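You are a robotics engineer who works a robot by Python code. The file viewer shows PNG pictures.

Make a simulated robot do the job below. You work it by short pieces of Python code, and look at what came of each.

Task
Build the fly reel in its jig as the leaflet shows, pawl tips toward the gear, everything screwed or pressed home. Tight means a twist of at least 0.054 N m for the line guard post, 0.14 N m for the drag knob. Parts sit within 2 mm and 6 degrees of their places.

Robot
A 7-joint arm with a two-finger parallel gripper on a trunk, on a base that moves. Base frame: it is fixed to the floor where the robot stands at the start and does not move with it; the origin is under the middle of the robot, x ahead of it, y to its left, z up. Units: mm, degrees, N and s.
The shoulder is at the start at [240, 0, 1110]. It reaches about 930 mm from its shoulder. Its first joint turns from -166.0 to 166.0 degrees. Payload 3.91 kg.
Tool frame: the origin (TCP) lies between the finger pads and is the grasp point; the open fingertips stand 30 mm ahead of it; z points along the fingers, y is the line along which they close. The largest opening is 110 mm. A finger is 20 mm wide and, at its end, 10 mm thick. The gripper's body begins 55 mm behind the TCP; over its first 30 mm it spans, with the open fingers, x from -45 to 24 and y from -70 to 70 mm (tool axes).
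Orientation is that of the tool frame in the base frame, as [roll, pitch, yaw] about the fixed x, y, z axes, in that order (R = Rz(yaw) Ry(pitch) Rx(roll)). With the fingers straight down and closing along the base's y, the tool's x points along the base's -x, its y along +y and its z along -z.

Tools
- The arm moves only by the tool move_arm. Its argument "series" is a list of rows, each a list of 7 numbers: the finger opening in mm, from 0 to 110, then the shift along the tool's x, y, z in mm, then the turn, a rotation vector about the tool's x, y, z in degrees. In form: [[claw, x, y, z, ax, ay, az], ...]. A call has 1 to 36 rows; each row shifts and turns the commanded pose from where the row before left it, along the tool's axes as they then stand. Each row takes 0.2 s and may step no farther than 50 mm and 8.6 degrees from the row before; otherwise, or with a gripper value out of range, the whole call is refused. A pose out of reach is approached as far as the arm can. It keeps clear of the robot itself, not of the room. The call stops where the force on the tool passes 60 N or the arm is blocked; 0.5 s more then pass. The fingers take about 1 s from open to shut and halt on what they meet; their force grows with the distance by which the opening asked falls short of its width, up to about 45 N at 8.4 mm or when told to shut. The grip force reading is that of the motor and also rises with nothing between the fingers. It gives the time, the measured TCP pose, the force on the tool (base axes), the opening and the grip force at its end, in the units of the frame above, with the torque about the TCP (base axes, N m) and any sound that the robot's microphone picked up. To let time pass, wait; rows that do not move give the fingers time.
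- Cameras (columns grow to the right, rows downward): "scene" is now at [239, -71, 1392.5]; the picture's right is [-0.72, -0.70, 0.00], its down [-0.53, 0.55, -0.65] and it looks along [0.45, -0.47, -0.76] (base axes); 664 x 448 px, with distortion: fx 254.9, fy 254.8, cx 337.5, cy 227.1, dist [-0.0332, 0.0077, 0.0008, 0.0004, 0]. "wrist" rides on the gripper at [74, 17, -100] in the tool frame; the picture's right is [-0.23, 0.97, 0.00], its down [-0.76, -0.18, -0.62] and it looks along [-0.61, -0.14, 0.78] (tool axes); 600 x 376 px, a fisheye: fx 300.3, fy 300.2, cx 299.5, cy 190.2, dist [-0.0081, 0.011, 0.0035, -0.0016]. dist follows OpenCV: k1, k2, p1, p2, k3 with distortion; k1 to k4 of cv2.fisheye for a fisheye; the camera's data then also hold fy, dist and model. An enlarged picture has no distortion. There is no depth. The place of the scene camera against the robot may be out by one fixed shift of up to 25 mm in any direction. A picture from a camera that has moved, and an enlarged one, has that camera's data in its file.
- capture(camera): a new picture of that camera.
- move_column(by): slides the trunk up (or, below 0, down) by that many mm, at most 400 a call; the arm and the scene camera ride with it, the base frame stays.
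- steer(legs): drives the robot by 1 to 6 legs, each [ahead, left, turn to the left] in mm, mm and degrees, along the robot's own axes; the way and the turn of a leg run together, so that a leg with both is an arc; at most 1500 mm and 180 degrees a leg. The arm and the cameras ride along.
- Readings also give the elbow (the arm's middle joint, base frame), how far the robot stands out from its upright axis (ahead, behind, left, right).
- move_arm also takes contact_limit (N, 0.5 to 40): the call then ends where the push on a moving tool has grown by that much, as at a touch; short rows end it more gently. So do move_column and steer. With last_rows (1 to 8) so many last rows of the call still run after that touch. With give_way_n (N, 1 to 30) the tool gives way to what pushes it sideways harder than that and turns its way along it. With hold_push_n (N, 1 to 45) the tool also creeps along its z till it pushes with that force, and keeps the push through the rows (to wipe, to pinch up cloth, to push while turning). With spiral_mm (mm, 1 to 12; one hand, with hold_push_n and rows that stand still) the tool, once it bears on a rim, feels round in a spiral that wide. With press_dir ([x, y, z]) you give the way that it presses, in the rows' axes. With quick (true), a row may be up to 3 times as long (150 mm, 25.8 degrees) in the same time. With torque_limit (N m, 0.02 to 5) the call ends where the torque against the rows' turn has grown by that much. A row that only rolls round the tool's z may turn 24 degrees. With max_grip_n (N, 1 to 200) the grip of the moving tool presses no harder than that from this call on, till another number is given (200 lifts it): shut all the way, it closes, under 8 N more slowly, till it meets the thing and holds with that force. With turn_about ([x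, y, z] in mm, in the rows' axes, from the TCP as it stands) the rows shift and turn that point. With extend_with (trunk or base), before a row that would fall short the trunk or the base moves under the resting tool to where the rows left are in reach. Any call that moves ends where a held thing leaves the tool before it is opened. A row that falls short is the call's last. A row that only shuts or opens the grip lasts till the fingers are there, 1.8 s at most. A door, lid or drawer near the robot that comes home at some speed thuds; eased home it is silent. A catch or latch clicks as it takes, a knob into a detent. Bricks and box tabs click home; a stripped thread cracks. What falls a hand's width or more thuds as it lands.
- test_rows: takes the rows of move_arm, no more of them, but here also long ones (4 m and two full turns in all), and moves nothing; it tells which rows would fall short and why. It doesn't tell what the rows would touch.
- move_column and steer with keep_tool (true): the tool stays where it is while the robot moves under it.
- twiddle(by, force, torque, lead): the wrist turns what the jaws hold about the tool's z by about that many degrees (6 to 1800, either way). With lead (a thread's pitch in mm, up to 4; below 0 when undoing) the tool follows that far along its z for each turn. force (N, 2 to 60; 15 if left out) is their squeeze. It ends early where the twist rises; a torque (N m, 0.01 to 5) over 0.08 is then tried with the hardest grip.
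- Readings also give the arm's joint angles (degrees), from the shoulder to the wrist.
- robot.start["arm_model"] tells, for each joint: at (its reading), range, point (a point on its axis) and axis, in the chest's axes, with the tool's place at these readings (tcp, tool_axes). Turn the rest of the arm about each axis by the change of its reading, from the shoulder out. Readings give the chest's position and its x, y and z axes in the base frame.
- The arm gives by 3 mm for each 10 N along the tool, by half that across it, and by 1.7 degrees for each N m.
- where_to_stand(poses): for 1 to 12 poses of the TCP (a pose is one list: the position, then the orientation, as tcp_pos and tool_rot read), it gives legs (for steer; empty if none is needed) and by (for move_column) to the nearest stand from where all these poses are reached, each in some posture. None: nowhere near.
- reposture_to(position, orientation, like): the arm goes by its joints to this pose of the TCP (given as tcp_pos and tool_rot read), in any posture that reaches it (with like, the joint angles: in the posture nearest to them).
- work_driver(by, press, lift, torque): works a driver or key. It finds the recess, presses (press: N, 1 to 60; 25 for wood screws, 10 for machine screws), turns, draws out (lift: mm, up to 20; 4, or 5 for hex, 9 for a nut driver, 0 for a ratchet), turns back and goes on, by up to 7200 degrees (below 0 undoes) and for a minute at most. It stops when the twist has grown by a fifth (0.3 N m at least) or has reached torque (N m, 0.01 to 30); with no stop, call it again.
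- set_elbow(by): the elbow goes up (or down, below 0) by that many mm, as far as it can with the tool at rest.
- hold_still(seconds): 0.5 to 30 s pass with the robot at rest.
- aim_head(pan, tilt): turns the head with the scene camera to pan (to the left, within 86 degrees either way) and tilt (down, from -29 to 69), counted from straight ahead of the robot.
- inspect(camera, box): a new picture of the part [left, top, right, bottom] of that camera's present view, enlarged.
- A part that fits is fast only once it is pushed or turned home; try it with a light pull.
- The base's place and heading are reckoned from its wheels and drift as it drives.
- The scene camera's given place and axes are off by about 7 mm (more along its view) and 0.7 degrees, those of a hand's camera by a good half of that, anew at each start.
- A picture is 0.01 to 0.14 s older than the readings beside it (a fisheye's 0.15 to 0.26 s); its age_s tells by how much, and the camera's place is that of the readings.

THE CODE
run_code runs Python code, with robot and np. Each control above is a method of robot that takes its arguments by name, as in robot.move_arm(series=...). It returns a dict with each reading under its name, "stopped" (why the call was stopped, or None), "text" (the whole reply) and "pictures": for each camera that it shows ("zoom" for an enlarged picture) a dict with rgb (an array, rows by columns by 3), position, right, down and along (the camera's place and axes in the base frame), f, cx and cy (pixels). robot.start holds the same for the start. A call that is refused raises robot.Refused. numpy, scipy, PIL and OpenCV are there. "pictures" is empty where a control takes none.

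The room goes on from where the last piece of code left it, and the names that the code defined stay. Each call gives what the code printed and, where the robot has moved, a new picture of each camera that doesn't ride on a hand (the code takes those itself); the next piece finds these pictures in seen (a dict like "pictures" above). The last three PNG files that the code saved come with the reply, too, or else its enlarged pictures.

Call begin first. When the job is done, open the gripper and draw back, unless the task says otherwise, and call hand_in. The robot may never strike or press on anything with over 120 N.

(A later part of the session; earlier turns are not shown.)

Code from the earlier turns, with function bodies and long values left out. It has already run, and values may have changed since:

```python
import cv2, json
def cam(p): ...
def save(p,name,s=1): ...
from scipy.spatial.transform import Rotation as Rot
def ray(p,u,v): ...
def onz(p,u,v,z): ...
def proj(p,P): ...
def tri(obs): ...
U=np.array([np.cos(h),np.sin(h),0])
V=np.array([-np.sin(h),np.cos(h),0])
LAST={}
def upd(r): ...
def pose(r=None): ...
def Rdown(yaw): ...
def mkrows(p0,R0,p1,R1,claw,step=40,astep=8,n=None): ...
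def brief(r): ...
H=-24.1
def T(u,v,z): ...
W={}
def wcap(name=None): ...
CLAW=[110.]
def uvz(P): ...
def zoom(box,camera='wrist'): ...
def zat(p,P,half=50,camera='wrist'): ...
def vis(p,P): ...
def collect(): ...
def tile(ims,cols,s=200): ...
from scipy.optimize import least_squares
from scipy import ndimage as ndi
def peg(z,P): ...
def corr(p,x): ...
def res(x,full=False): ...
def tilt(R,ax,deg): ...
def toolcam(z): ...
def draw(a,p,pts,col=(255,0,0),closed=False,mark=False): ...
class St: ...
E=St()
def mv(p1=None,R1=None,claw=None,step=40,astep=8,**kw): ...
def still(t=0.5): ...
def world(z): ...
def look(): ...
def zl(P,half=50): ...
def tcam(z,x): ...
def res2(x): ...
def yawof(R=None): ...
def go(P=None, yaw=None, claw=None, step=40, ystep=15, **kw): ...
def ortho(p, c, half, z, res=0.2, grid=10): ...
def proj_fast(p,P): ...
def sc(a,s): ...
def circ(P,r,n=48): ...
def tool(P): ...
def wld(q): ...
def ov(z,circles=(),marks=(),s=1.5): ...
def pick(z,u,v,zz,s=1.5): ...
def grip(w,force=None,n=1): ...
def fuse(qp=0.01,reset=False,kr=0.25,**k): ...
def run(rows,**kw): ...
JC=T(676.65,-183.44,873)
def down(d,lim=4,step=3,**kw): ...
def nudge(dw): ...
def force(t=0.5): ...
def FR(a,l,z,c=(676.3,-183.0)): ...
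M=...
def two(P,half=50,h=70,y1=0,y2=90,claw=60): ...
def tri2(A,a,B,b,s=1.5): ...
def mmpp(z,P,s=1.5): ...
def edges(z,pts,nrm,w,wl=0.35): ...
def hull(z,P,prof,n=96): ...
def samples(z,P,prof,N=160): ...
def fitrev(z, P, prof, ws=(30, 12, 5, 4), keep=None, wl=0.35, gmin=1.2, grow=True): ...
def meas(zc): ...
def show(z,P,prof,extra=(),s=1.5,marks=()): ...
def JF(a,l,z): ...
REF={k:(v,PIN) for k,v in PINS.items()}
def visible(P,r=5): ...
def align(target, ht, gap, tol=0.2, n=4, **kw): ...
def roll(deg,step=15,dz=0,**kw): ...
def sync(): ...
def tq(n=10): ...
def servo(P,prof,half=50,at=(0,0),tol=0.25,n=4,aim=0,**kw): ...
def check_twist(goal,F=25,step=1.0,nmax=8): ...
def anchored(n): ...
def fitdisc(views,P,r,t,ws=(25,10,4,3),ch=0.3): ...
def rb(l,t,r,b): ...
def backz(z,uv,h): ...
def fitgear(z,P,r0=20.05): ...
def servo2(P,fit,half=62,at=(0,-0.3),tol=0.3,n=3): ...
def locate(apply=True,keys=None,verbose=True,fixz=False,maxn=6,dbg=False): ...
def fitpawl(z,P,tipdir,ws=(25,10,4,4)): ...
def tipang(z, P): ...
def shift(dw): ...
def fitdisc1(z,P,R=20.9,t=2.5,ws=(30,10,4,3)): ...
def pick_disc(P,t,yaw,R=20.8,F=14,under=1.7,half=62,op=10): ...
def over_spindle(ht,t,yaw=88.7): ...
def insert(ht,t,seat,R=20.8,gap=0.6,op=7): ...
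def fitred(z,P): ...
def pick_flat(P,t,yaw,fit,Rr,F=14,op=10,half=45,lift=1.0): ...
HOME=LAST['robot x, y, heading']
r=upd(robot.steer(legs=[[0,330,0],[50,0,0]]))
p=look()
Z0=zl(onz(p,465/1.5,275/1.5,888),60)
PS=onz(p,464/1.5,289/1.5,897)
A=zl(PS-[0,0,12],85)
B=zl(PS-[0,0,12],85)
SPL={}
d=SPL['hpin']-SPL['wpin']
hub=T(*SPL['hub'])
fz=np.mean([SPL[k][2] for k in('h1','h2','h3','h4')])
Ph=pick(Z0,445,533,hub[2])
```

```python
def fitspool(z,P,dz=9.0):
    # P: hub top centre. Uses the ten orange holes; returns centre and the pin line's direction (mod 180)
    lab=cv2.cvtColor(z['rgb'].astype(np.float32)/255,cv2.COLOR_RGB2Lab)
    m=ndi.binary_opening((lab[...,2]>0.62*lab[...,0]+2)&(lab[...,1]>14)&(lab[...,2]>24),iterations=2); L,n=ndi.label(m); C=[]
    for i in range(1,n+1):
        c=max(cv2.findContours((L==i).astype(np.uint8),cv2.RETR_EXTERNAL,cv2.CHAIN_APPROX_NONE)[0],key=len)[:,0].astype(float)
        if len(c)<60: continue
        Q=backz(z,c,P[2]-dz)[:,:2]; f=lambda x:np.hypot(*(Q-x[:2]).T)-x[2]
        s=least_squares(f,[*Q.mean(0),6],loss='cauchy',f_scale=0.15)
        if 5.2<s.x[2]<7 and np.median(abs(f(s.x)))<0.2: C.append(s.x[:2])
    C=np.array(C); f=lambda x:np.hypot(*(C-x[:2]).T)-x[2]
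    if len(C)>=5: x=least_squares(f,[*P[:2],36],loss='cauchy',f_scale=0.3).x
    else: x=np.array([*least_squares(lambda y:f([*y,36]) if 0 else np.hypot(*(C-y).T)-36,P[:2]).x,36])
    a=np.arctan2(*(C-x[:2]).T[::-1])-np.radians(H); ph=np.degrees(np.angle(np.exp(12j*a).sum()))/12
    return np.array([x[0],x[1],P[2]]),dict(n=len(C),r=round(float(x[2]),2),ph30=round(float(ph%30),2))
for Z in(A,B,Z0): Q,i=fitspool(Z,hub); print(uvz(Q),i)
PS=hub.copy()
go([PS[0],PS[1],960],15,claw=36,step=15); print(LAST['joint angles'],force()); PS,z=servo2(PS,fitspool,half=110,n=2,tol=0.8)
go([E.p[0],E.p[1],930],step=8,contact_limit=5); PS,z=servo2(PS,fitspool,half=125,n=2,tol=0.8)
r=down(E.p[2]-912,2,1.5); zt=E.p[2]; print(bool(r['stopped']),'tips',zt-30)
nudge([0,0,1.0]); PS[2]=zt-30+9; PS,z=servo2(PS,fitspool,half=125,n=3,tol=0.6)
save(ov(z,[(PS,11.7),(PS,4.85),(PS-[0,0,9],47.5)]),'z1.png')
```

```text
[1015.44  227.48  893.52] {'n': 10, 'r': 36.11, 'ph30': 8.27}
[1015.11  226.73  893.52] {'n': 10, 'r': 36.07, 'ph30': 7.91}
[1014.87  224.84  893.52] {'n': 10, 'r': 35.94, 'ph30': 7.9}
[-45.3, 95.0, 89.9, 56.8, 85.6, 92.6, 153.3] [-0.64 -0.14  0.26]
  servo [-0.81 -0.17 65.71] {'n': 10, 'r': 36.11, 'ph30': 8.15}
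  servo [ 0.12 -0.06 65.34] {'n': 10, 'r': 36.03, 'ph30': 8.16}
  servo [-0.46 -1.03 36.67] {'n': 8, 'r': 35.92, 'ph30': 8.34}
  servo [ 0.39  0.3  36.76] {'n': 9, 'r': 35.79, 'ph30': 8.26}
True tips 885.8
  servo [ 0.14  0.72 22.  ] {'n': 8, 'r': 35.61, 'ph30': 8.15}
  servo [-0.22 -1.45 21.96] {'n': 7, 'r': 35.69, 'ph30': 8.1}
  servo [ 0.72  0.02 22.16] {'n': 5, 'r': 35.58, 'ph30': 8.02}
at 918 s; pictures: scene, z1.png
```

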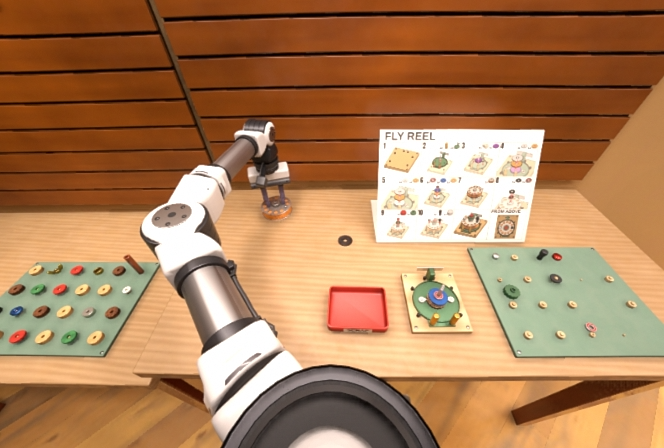

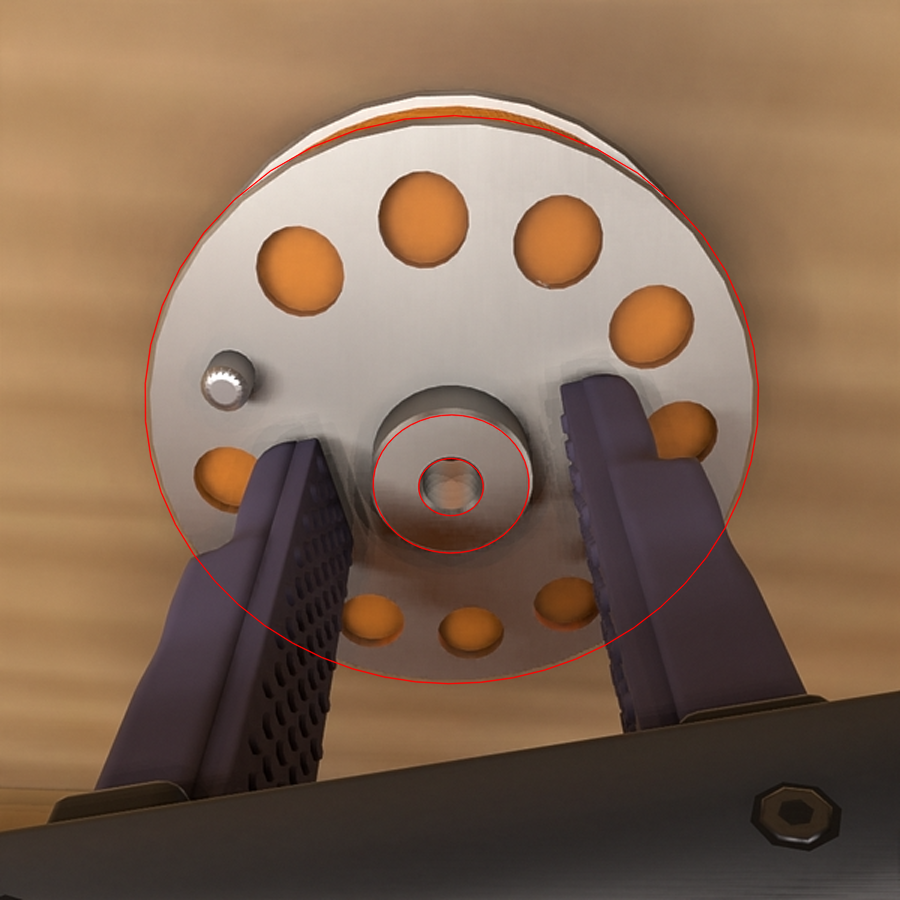

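```python
HT=tool(PS)
grip(28); grip(0,35); print(LAST['gripper_width'],LAST['finger_force'],force())
go(E.p+[0,0,15],step=4); print(force()); go([E.p[0],E.p[1],1000],step=15)
go(T(780,130,1040),60,step=20); still()
z=zl(wld(HT),125); Q,info=fitspool(z,wld(HT)); print(tool(Q),info,yawof()); save(ov(z,[(Q,11.7),(Q,4.85),(Q-[0,0,9],47.3)]),'z1.png')
HT=tool(Q); hp=(info['ph30']-yawof()-53.2+15)%30-15+53.2; print('handle pin relative to yaw',hp)
print(HOME,LAST['robot x, y, heading'])
```

```text
25.2 30.3 [-0.32 -0.12 -0.06]
[-0.18 -0.14 -0.87]
[ 0.76 -0.1  22.16] {'n': 7, 'r': 35.41, 'ph30': 23.24} 60.060036553889674
handle pin relative to yaw 53.17996344611032
[-36.3, -298.5, -24.1] [140.9, -19.8, -24.3]
at 927 s; pictures: scene, z1.png
```

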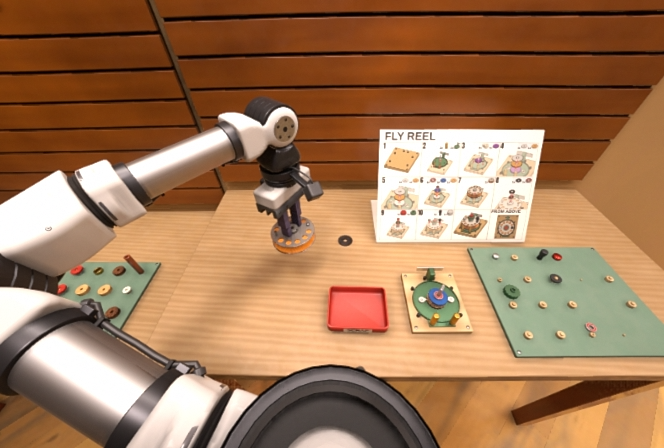

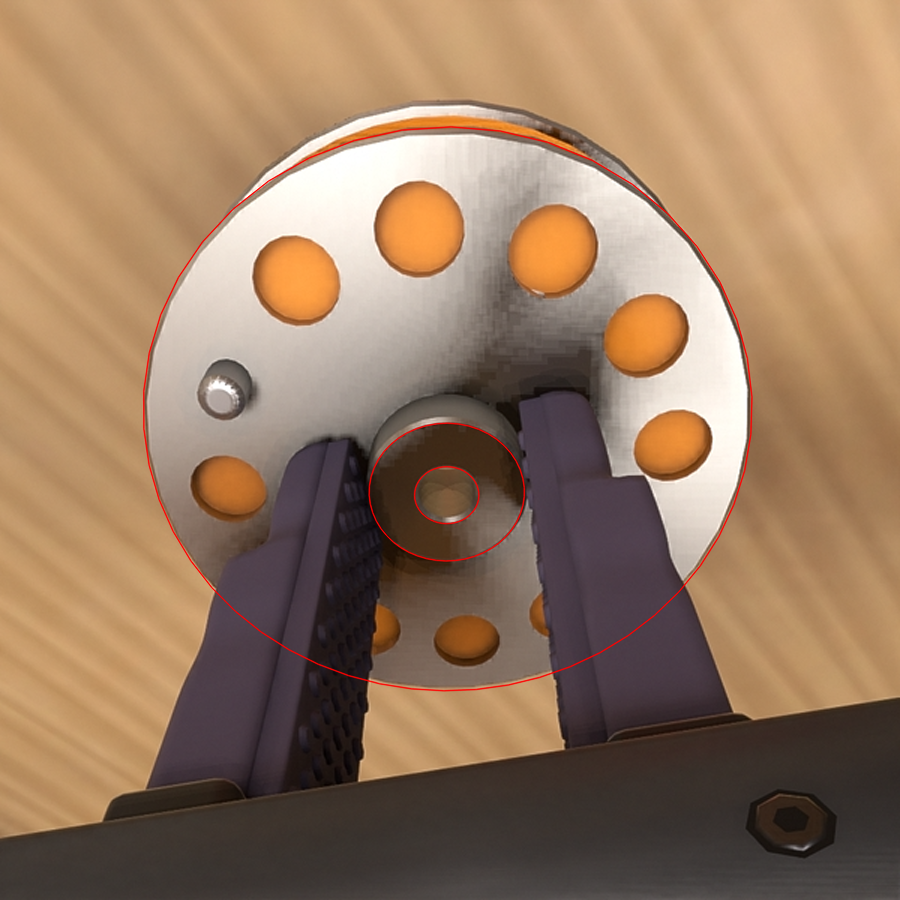

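```python
HT=np.array([0.3,-0.2,23.1])
r=upd(robot.steer(legs=[[-50,0,0],[0,-330,0]])); brief(r); print(r['robot x, y, heading']); fuse(reset=True,kr=1); print(uvz(E.p))
go(T(676.6,-110,1030),88.7,step=20); still()
p=look(); save(p,'w.png',1.5)
z=zl(JC,100); save(ov(z,[(v[0],4) for v in REF.values()]+[(M['sp'],2)]),'z1.png')
```

```text
{'time_s': 930.5, 'tcp_pos': [582.5, -475.0, 1040.7], 'tool_rot': [180.0, 0.0, -144.2], 'contact_force': [0.0, 0.4, -0.8], 'torque': [-0.01, -0.04, 0.01], 'gripper_width': 25.2, 'finger_force': 30.7, 'stopped': None}
[-41.2, -296.1, -24.4]
[ 725.68 -195.74 1040.7 ]
at 932 s; pictures: scene, w.png, z1.png
```

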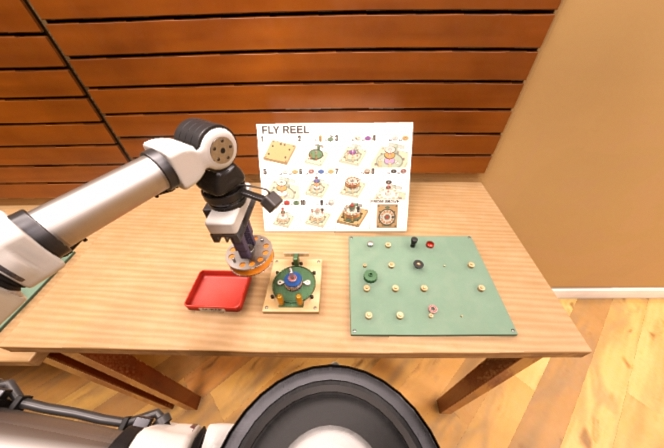

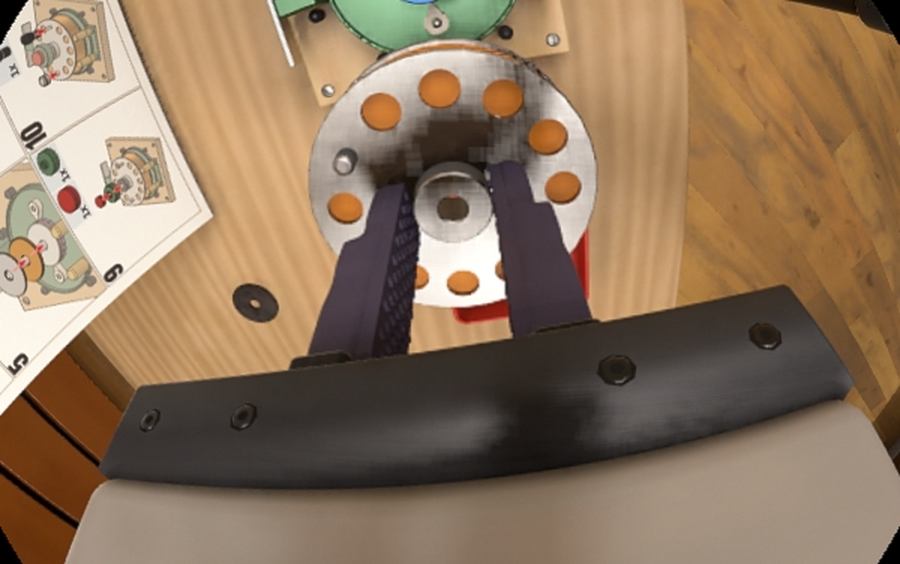

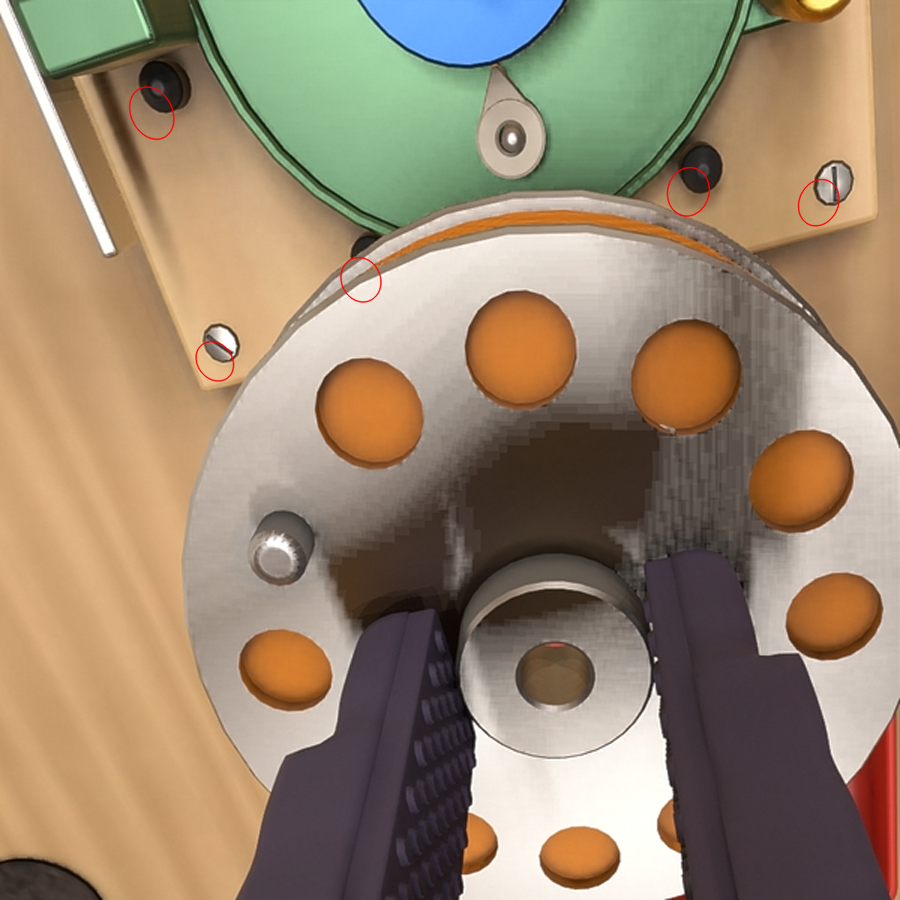

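```python
def rigid(keys,guess):
    Ps=[];Qs=[]
    for k in keys:
        P,pr=REF[k]; z=zl(P+guess,30); Q,info=fitrev(z,P+guess,pr,ws=(30,12,5,4),wl=1); print(k,uvz(Q-P),info)
        if info['inl']>100: Ps.append(P[:2]);Qs.append(Q[:2])
    Ps=np.array(Ps);Qs=np.array(Qs); a=Qs-Qs.mean(0); b=Ps-Ps.mean(0)
    th=np.arctan2((a[:,0]*b[:,1]-a[:,1]*b[:,0]).sum(),(a*b).sum()); return th,Qs.mean(0),Ps.mean(0)
g=pick(z,834,183,873.5)-REF['snl'][0]
th,q0,p0=rigid(['tl','nl','snl','sfl'],g); print(np.degrees(th),uvz([*(p0-q0),0]))
DR=Rot.from_rotvec([0,0,th]).as_matrix(); DT=np.array([*p0,0])-DR@np.array([*q0,0])
def pose(r=None):
    r=r or LAST
    return DR@np.array(r['tcp_pos'],float)+DT,DR@Rot.from_euler('xyz',r['tool_rot'],degrees=True).as_matrix()
E.p=DR@E.p+DT; E.R=DR@E.R
yS=-91.3-hp+360; print(yS)
dirv=U*np.cos(np.radians(yS))+V*np.sin(np.radians(yS))
go(T(676.6,-110,1030),yS,step=20); go(M['sp']+dirv*48+[0,0,85],yS,step=20); still(); print(LAST['joint angles']); locate(dbg=True)
z=zl(M['sp'],110); save(ov(z,[(v[0],4) for v in REF.values()]+[(M['sp'],2)]),'z1.png')
z=zl(M['sp'],40); save(ov(z,[(M['sp'],2)]),'z2.png')
```

```text
tl [-2.67 -3.21  0.  ] {'inl': 147, 'n': 160, 'grow': np.float64(0.04)}
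nl [-3.63 -2.19  0.  ] {'inl': 113, 'n': 160, 'grow': np.float64(-0.33)}
snl [-3.6  -2.45  0.  ] {'inl': 129, 'n': 160, 'grow': np.float64(-0.12)}
sfl [-2.46 -2.95  0.  ] {'inl': 117, 'n': 160, 'grow': np.float64(-0.11)}
0.2560349441089165 [3.09 2.7  0.  ]
215.52003655388967
[-85.4, 108.5, 75.0, 135.0, 66.5, 87.1, -87.3]
  locate [-2.24  0.47  0.  ] [('nl', 0.0)] [('nr', 88, -4.07), ('snr', 0, 0.0), ('snl', 78, -1.75)]
at 938 s; pictures: scene, z1.png, z2.png
```

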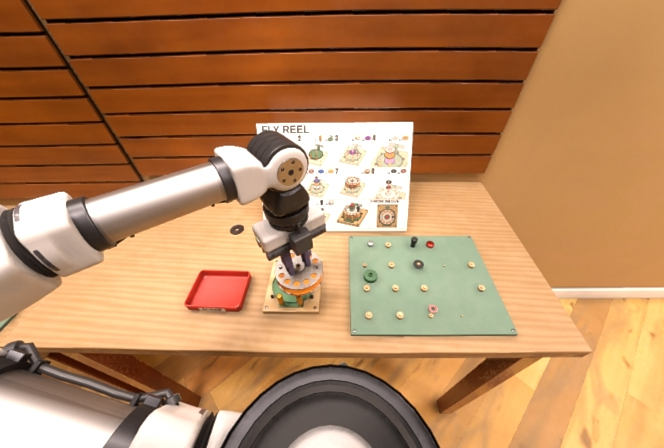

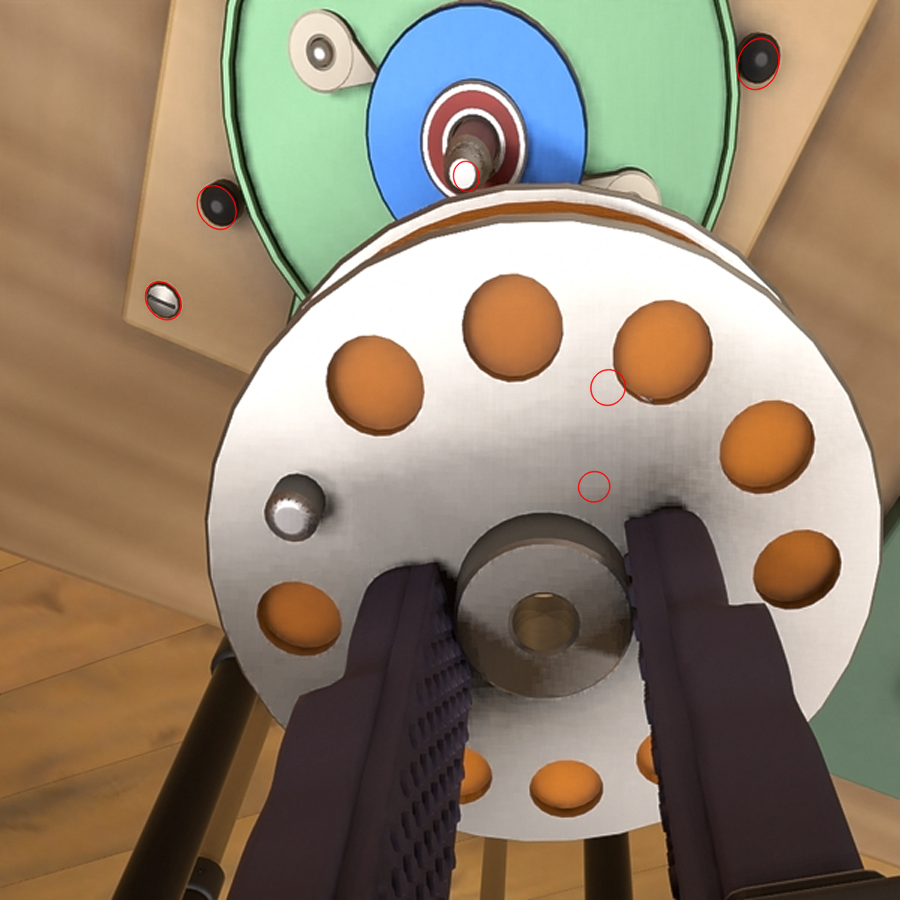

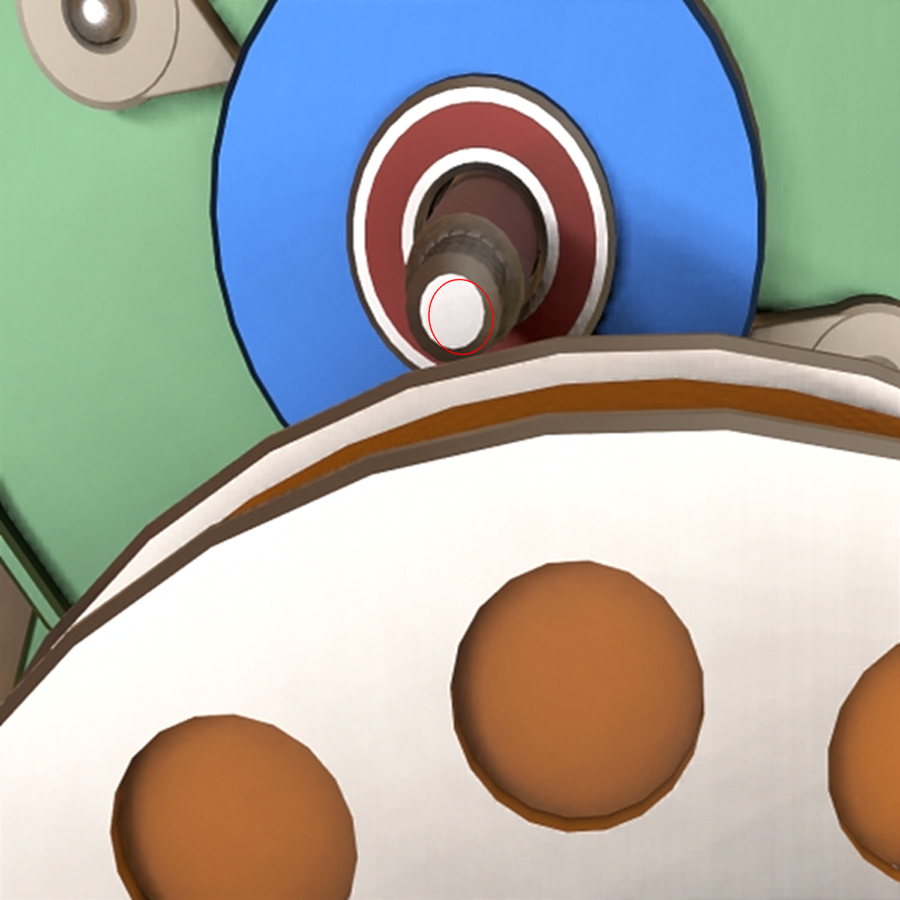

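```python
M['sp']=pick(z,453,311,940.9); print(uvz(M['sp']))
_vis=visible; HELD=[]
def visible(P,r=5):
    if not _vis(P,r): return False
    c=toolcam(W['a'])['position']; t=tool(P)
    for R_,zz in HELD:
        if t[2]>zz:
            x=c+(t-c)*(zz-c[2])/(t[2]-c[2])
            if np.hypot(x[0],x[1])<R_+r*0.7: return False
    return True
HELD[:]=[(47.5,32),(47.5,56.6)]
HB=HT+[0,0,33.5]
align(M['sp'],HB,4,n=3,tol=0.4,dbg=True)
p=look(); save(p,'w.png',1.5)
```

```text
[ 677.87 -184.04  940.9 ]
no refs [('sfr', 99, -1.26)]
no refs [('sfr', 97, -1.88)]
  locate [-0.18 -1.95  0.  ] [('sfr', 0.0)] []
align err [ 0.34 -1.96  0.  ]
at 943 s; pictures: scene, w.png
```

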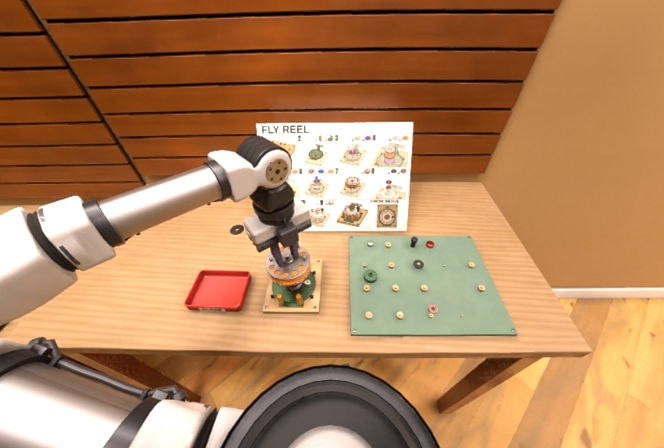

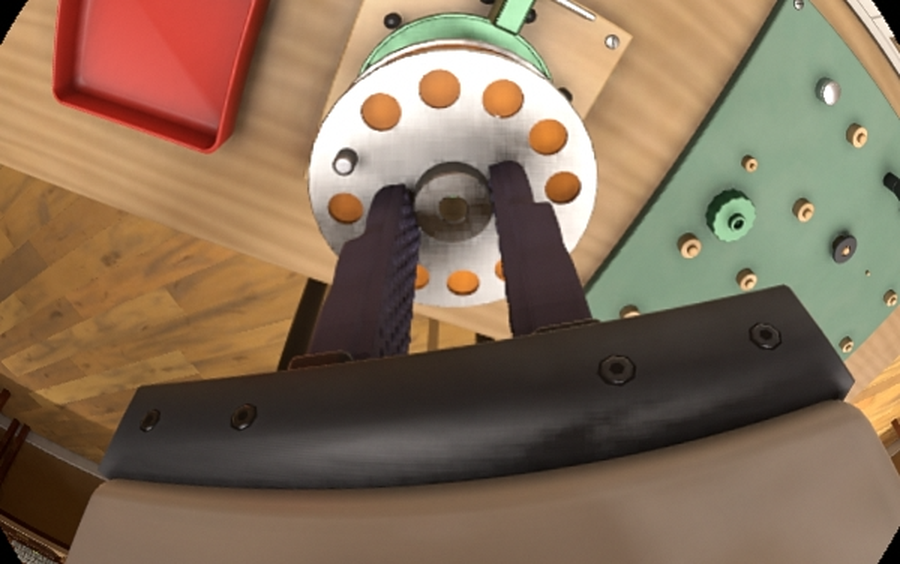

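```python
def _vis(P,r=5):
    q=toolcam(W['a']); t=tool(P); u,v=proj(q,t)[0]
    if not(35<u<565 and 11<v<248-(u-100)*0.135-10): return False
    c=q['position']; w=LAST['gripper_width']/2
    for s in np.linspace(0.3,1,40):
        x=c+(t-c)*s; rr=r*s
        th=10 if x[2]>16 else 16
        if x[2]<30+rr and abs(x[0])<10+rr and abs(x[1])<w+th+rr and (abs(x[1])>w-rr or w<25): return False
    return True
locate(dbg=True); print('reading minus located',uvz(pose()[0]-E.p))
ims=[]
for k in('fl','sfr','fr'):
    P,pr=REF[k]; zz=zl(P,30); ims.append(show(zz,P,pr,s=1))
save(tile(ims,3,450),'t.png')
```

```text
locate [0.26 0.53 0.57] [('fl', 0.34), ('sfr', 0.34)] [('tr', 79, -0.06)]
reading minus located [-0.47 -1.66  0.77]
at 943 s; pictures: t.png
```

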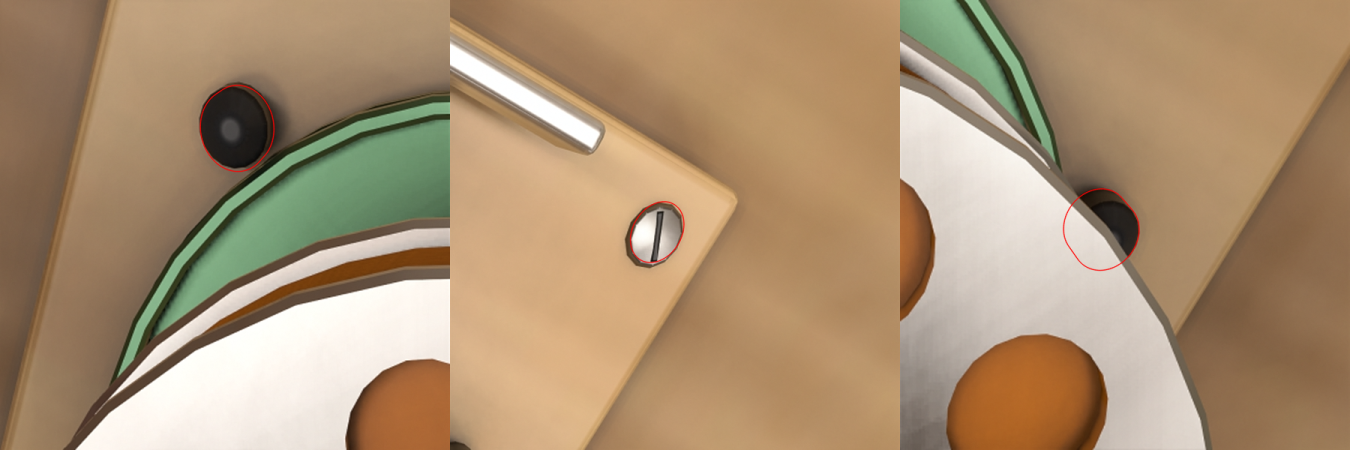

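```python
DT=DT+0.4*(E.p-pose()[0])*[1,1,0]
align(M['sp'],HB,2,n=4,tol=0.4,dbg=True)
for d in (10,10,10):
    r=down(d,3,2); f=force(); locate(dbg=True); e=M['sp']-wld(HB); print(bool(r['stopped']),f,'hub top',wld(HT)[2],'err',uvz(e)[:2])
    if r['stopped']: break
    if np.linalg.norm(e[:2])>0.6 and np.linalg.norm(f)<1.8: shift(e*[1,1,0]); still(); locate(verbose=False); print('  err',uvz(M['sp']-wld(HB))[:2])
z=zl(wld(HT),125); save(ov(z,[(wld(HT),4.85),(wld(HT)-[0,0,9],47.3)]),'z1.png')
```

```text
locate [0.24 0.16 0.75] [('fl', 0.27), ('sfr', 0.28)] []
  locate [ 0.14 -0.09  0.24] [('fl', 0.31), ('sfr', 0.32)] []
  locate [ 0.15  0.22 -0.26] [('fl', 0.29), ('sfr', 0.29)] []
  locate [-1.18  0.39  0.5 ] [('fl', 0.18), ('sfr', 0.19)] []
align err [-0.96  0.54  0.45]
  locate [-0.77 -0.42 -0.17] [('fl', 0.27), ('sfr', 0.27)] [('tr', 78, -0.1)]
False [ 0.34 -0.41 -1.01] hub top 966.1654652559296 err [-1.68  0.12]
  err [0.33 0.  ]
  locate [-0.27  0.48  0.01] [('fl', 0.26), ('sfr', 0.26)] [('tr', 77, -0.09)]
False [ 0.04 -0.04 -0.38] hub top 956.6491613222736 err [0.03 0.55]
  locate [0.89 0.24 0.  ] [('fl', 0.24), ('snl', 0.07), ('sfr', 0.24)] [('tr', 73, -0.1)]
False [ 0.5 -0.5 -1. ] hub top 946.6745750782674 err [1.08 0.8 ]
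  err [-0.28 -0.29]
at 955 s; pictures: scene, z1.png
```

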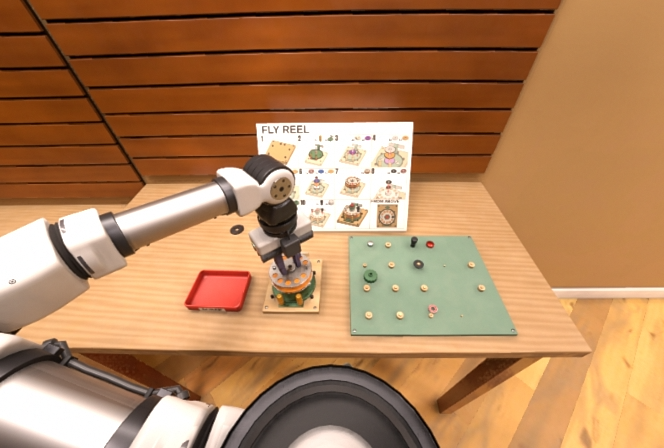

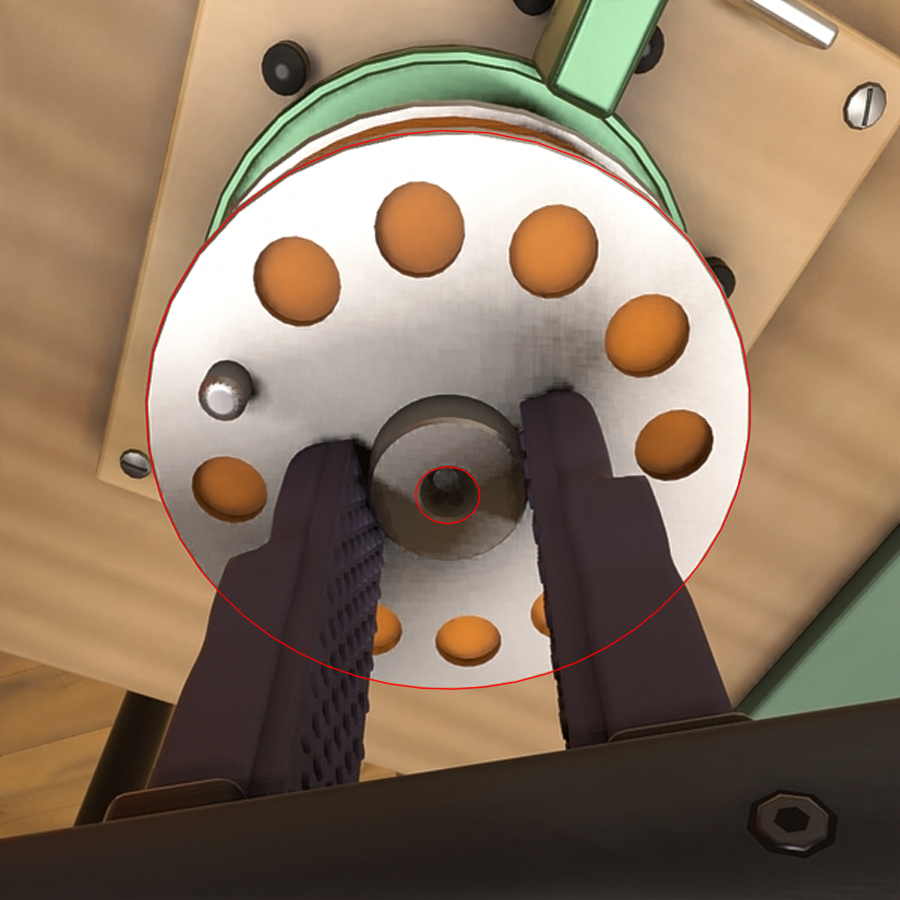

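```python
for k in range(3):
    r=down(wld(HT)[2]-918,4+k,2); f=force(); locate(); print(bool(r['stopped']),f,LAST['torque'],'hub top',uvz(wld(HT)))
    if wld(HT)[2]<928: break
z=zl(wld(HT),125); save(ov(z,[(wld(HT),4.85),(wld(HT)-[0,0,9],47.3)]),'z1.png'); print(fitspool(z,wld(HT)))
```

```text
locate [ 0.83 -0.05  0.92] [('fl', 0.28), ('snl', 0.14), ('sfr', 0.26)] 
True [ 0.16 -0.06  0.48] [0.01, -0.03, 0.01] hub top [ 677.36 -183.67  920.68]
(array([ 543.26, -444.19,  920.68]), {'n': 6, 'r': 35.67, 'ph30': 29.18})
at 959 s; pictures: scene, z1.png
```

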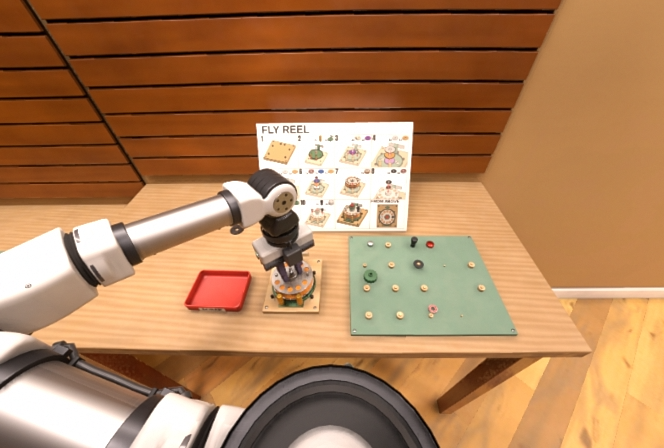

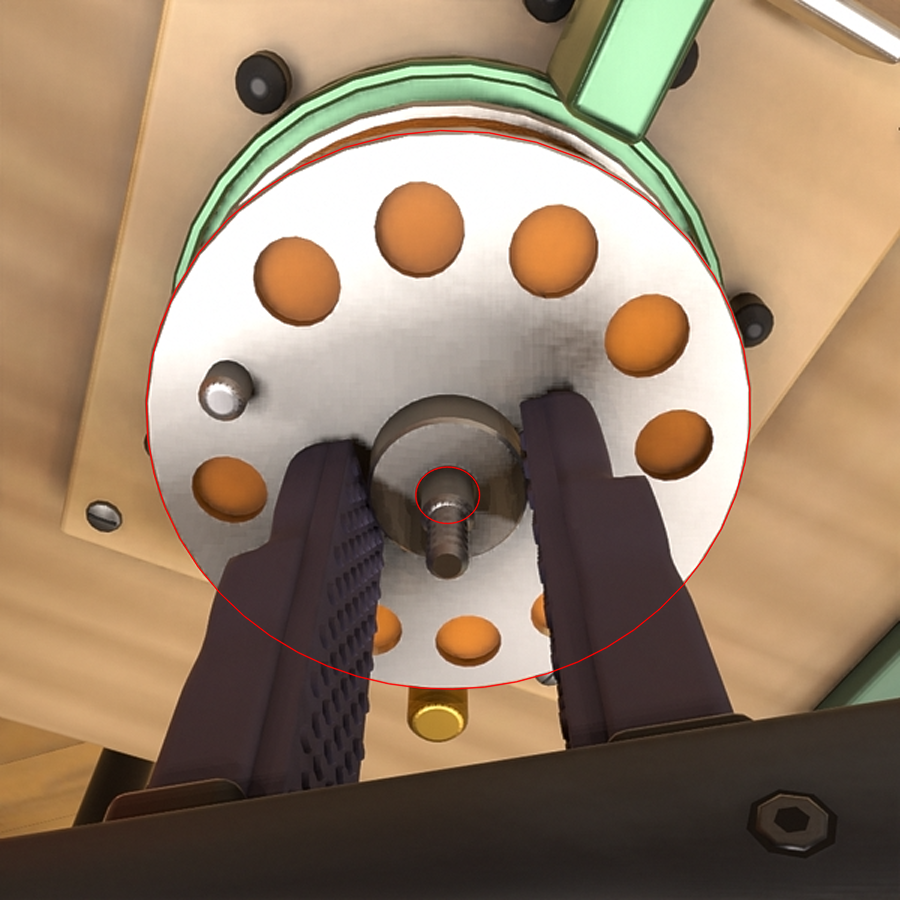

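```python
r=run([[CLAW[0],0,0,0,0,0,0]]*6,hold_push_n=8); print(r['mean force'],uvz(pose()[0]))
nudge([0,0,2.5]); print(force())
grip(32); HELD[:]=[]; go(E.p+[0,0,10],step=5); go([E.p[0],E.p[1],1000],step=20)
go(T(677,-184,1000),88.7,claw=50); still(); locate(dbg=True); DT=DT+0.3*(E.p-pose()[0])*[1,1,0]
zg=zl(JC+[0,0,45],90); print(fitspool(zg,T(677.5,-184,920.7))); save(ov(zg,[(M['sp'],2)]),'z1.png')
def fitred(z,P):
    a=cv2.GaussianBlur(z['rgb'].astype(np.float32),(0,0),1); m=ndi.binary_opening(a[...,0]>1.9*a[...,1]+3,iterations=2)
    L,n=ndi.label(m); u,v=proj_fast(z,np.array([P],float))[0]
    c=[(np.hypot(*(np.array(ndi.center_of_mass(L==i))-[v,u])),i) for i in range(1,n+1) if (L==i).sum()>2000]; m=L==min(c)[1]
    c=cv2.convexHull(max(cv2.findContours(m.astype(np.uint8),cv2.RETR_EXTERNAL,cv2.CHAIN_APPROX_NONE)[0],key=len))[:,0].astype(float)
    Q=backz(z,c,P[2])[:,:2]; f=lambda x:np.hypot(*(Q-x[:2]).T)-x[2]
    x=least_squares(f,[*Q.mean(0),8.5],loss='cauchy',f_scale=0.1).x
    return np.array([x[0],x[1],P[2]]),dict(r=round(float(x[2]),2),med=round(float(np.median(abs(f(x)))),3))
HT,zh=pick_flat(T(609.5,-499.8,874.8),5,152,fitred,10,op=8)
a=ov(zh,[(wld(HT),8.5),(wld(HT),5)],s=1)
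z,b=over_spindle(HT,5.0); save(np.hstack([a,b]),'z2.png')
```

```text
[-0.11, 0.07, 6.41] [ 675.78 -184.54  944.6 ]
[-0.09  0.55 -0.21]
  locate [-0.98 -0.06  1.09] [('nr', 0.28), ('fr', 0.16), ('tr', 0.15), ('sfr', 0.09)] [('tl', 73, -2.98)]
(array([ 543.94, -444.24,  920.7 ]), {'n': 10, 'r': 35.8, 'ph30': 29.13})
  servo [ 1.12  0.37 43.02] {'r': 8.45, 'med': 0.017}
  servo [ 0.05 -0.67 42.77] {'r': 8.46, 'med': 0.024}
True tips at 870.7
  servo [ 0.71 -0.47 26.  ] {'r': 8.4, 'med': 0.017}
  servo [-0.1  -0.07 26.  ] {'r': 8.38, 'med': 0.027}
grip 20.1 13.1 [0.03 0.17 0.05]
held [-0.16 -0.24 26.  ] {'r': 8.41, 'med': 0.028}
align err [-0.23  0.37 -0.21]
at 989 s; pictures: scene, z1.png, z2.png
```

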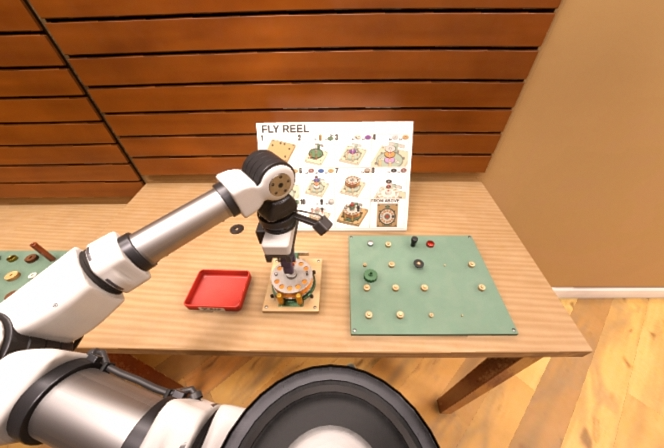

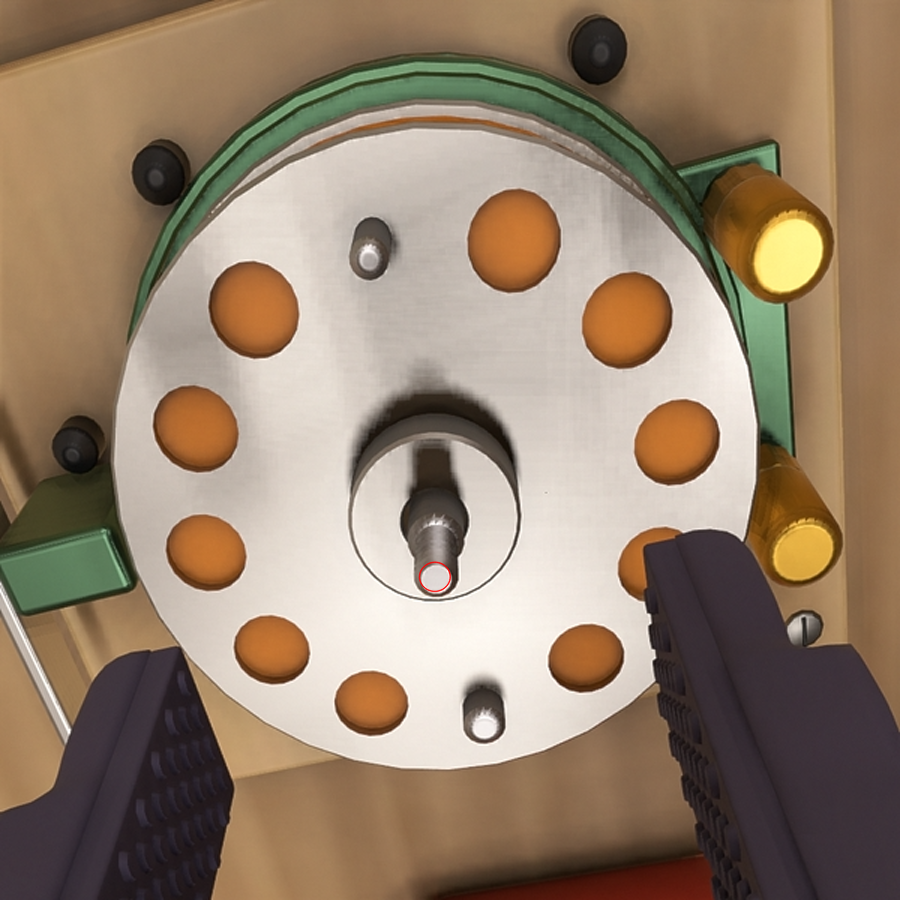

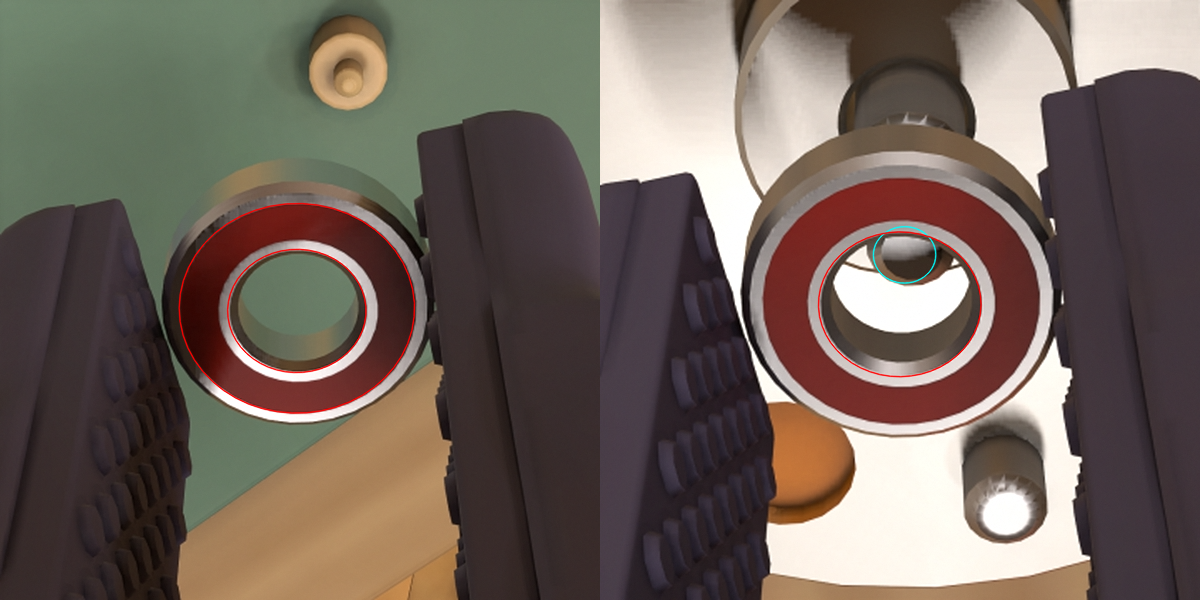

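```python
M['sp']=pick(z,312,249,940.9,1); print(uvz(M['sp']))
HB=HT+[0,0,5]
align(M['sp'],HB,2,n=4,tol=0.45,verbose=False)
for k in range(3):
    r=down(wld(HB)[2]-917.5,4+k,2); f=force(); locate(verbose=False); print(bool(r['stopped']),f,'bottom',uvz(wld(HB)))
    if wld(HB)[2]<922.5: break
assert wld(HB)[2]<922.5
r=run([[CLAW[0],0,0,0,0,0,0]]*6,hold_push_n=8); print(r['mean force'],uvz(pose()[0])-[0,0,HB[2]])
nudge([0,0,2.5]); print(force())
z=zl(wld(HT),50); a=ov(z,[(wld(HT),8.5)],s=1)
grip(27); go(E.p+[0,0,10],step=5); go([E.p[0],E.p[1],1000],step=20); still(); locate(verbose=False)
z=zl(M['sp']-[0,0,10],40); save(np.hstack([a,ov(z,[(M['sp'],2)],s=1)]),'z1.png')
HT,a=pick_disc(T(728.6,-493,880.2),2.2,88.7,R=13,half=50,under=1.4)
z,b=over_spindle(HT,2.2); save(np.hstack([a,b]),'z2.png')
```

```text
[ 677.28 -184.3   940.9 ]
align err [0.23 0.13 0.28]
True [-0.12  0.26 -0.26] bottom [ 677.84 -184.3   927.03]
True [0.04 0.04 0.24] bottom [ 677.77 -184.35  920.03]
[0.09, 0.04, 6.73] [ 677.18 -184.18  920.5 ]
[1.13 1.96 2.88]
found [ 727.47 -495.54  880.2 ] {'inl': 117, 'n': 128, 'grow': np.float64(-0.21)}
  servo [-0.35 -0.64 26.74] {'inl': 103, 'n': 113, 'grow': np.float64(-0.13)}
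grip 26.6 10.7 [ 0.05  0.26 -0.26]
lift None [ 0.1  -0.33 -0.18]
held [ 0.03 -0.18 26.74] {'inl': 145, 'n': 160, 'grow': np.float64(-0.04)}
align err [ 0.08 -0.39  0.98]
at 1019 s; pictures: scene, z1.png, z2.png
```

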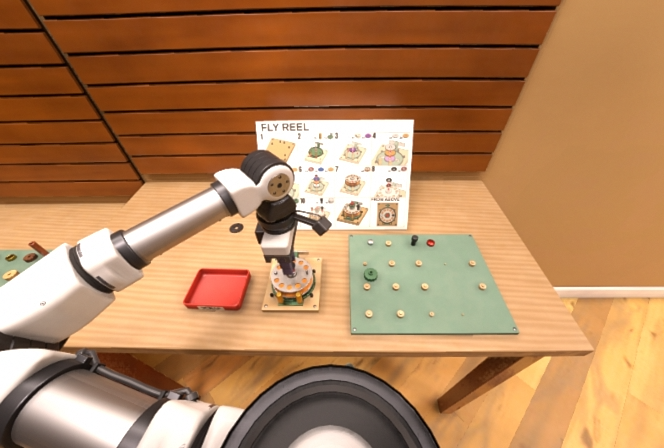

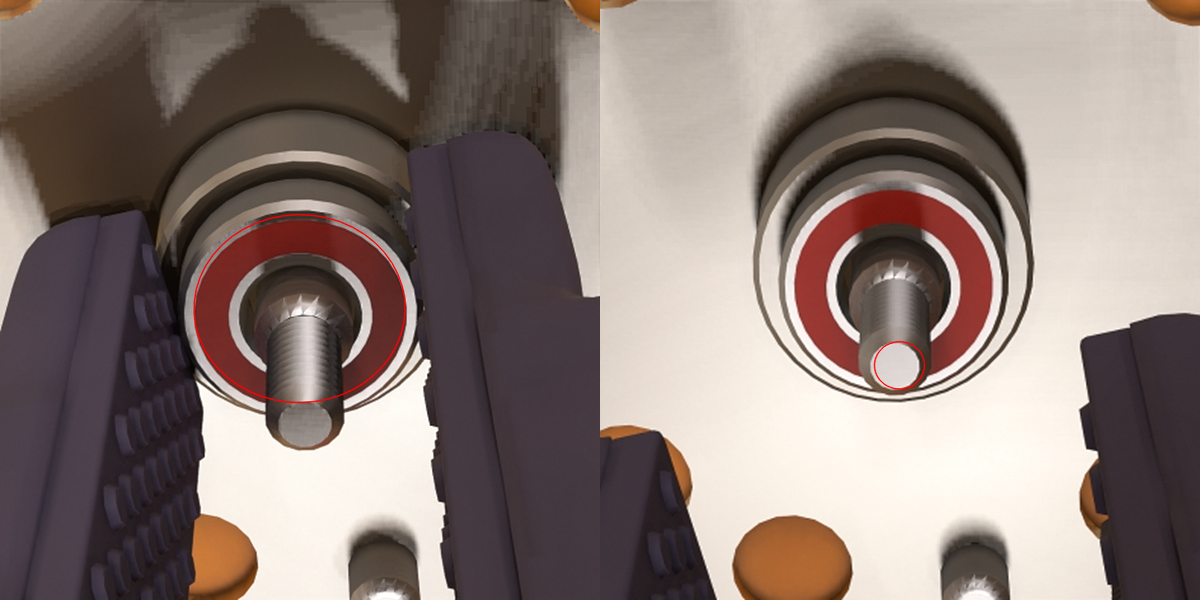

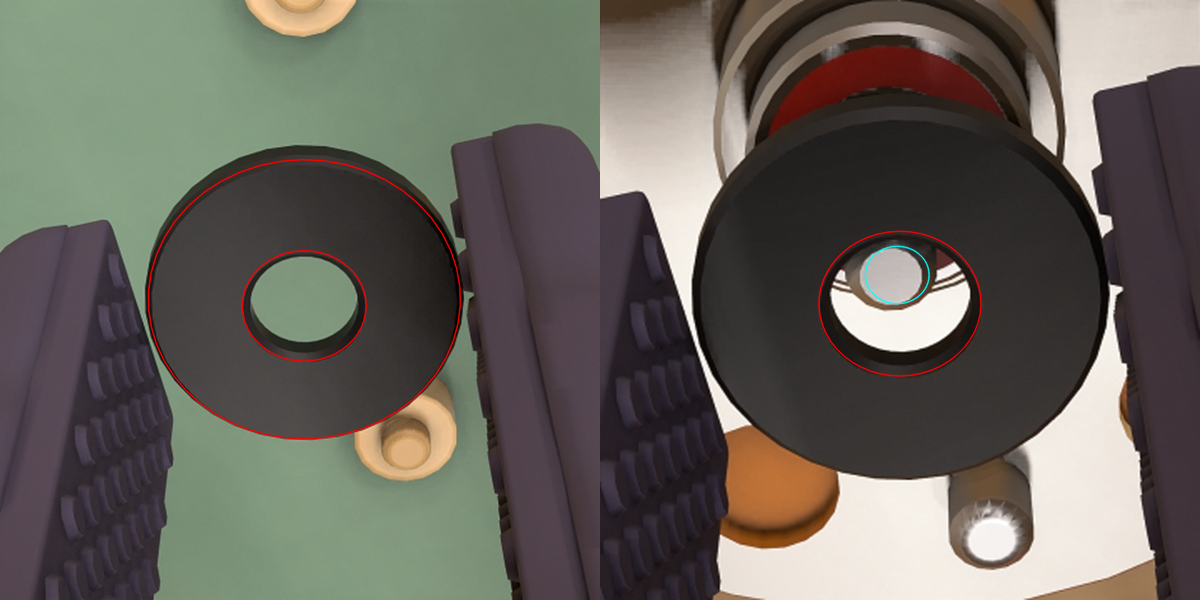

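```python
M['sp']=pick(z,292,276,940.9,1); print(uvz(M['sp']))
HB=HT+[0,0,2.2]
align(M['sp'],HB,2,n=4,tol=0.4,verbose=False)
for k in range(3):
    r=down(wld(HB)[2]-923.5,3+k,1.5); f=force(); locate(verbose=False); print(bool(r['stopped']),f,'bottom',uvz(wld(HB)))
    if wld(HB)[2]<926.3: break
z=zl(wld(HT),50); a=ov(z,[(wld(HT),12.6)],s=1)
assert wld(HB)[2]<927.5
grip(33); go(E.p+[0,0,10],step=5); go([E.p[0],E.p[1],1000],step=20); still(); locate(verbose=False)
zg=zl(M['sp']-[0,0,10],40); save(np.hstack([a,ov(zg,[(M['sp'],2)],s=1)]),'z1.png')
A,B=two(T(693,-372,885),50,60,0,180,claw=50); save(A,'z2.png',1.5); save(B,'z3.png',1.5)
```

```text
[ 677.59 -184.29  940.9 ]
align err [-0.54 -0.21 -0.47]
True [-0.38 -0.14  0.16] bottom [ 677.56 -184.24  925.41]
at 1040 s; pictures: scene, z1.png, z2.png, z3.png
```

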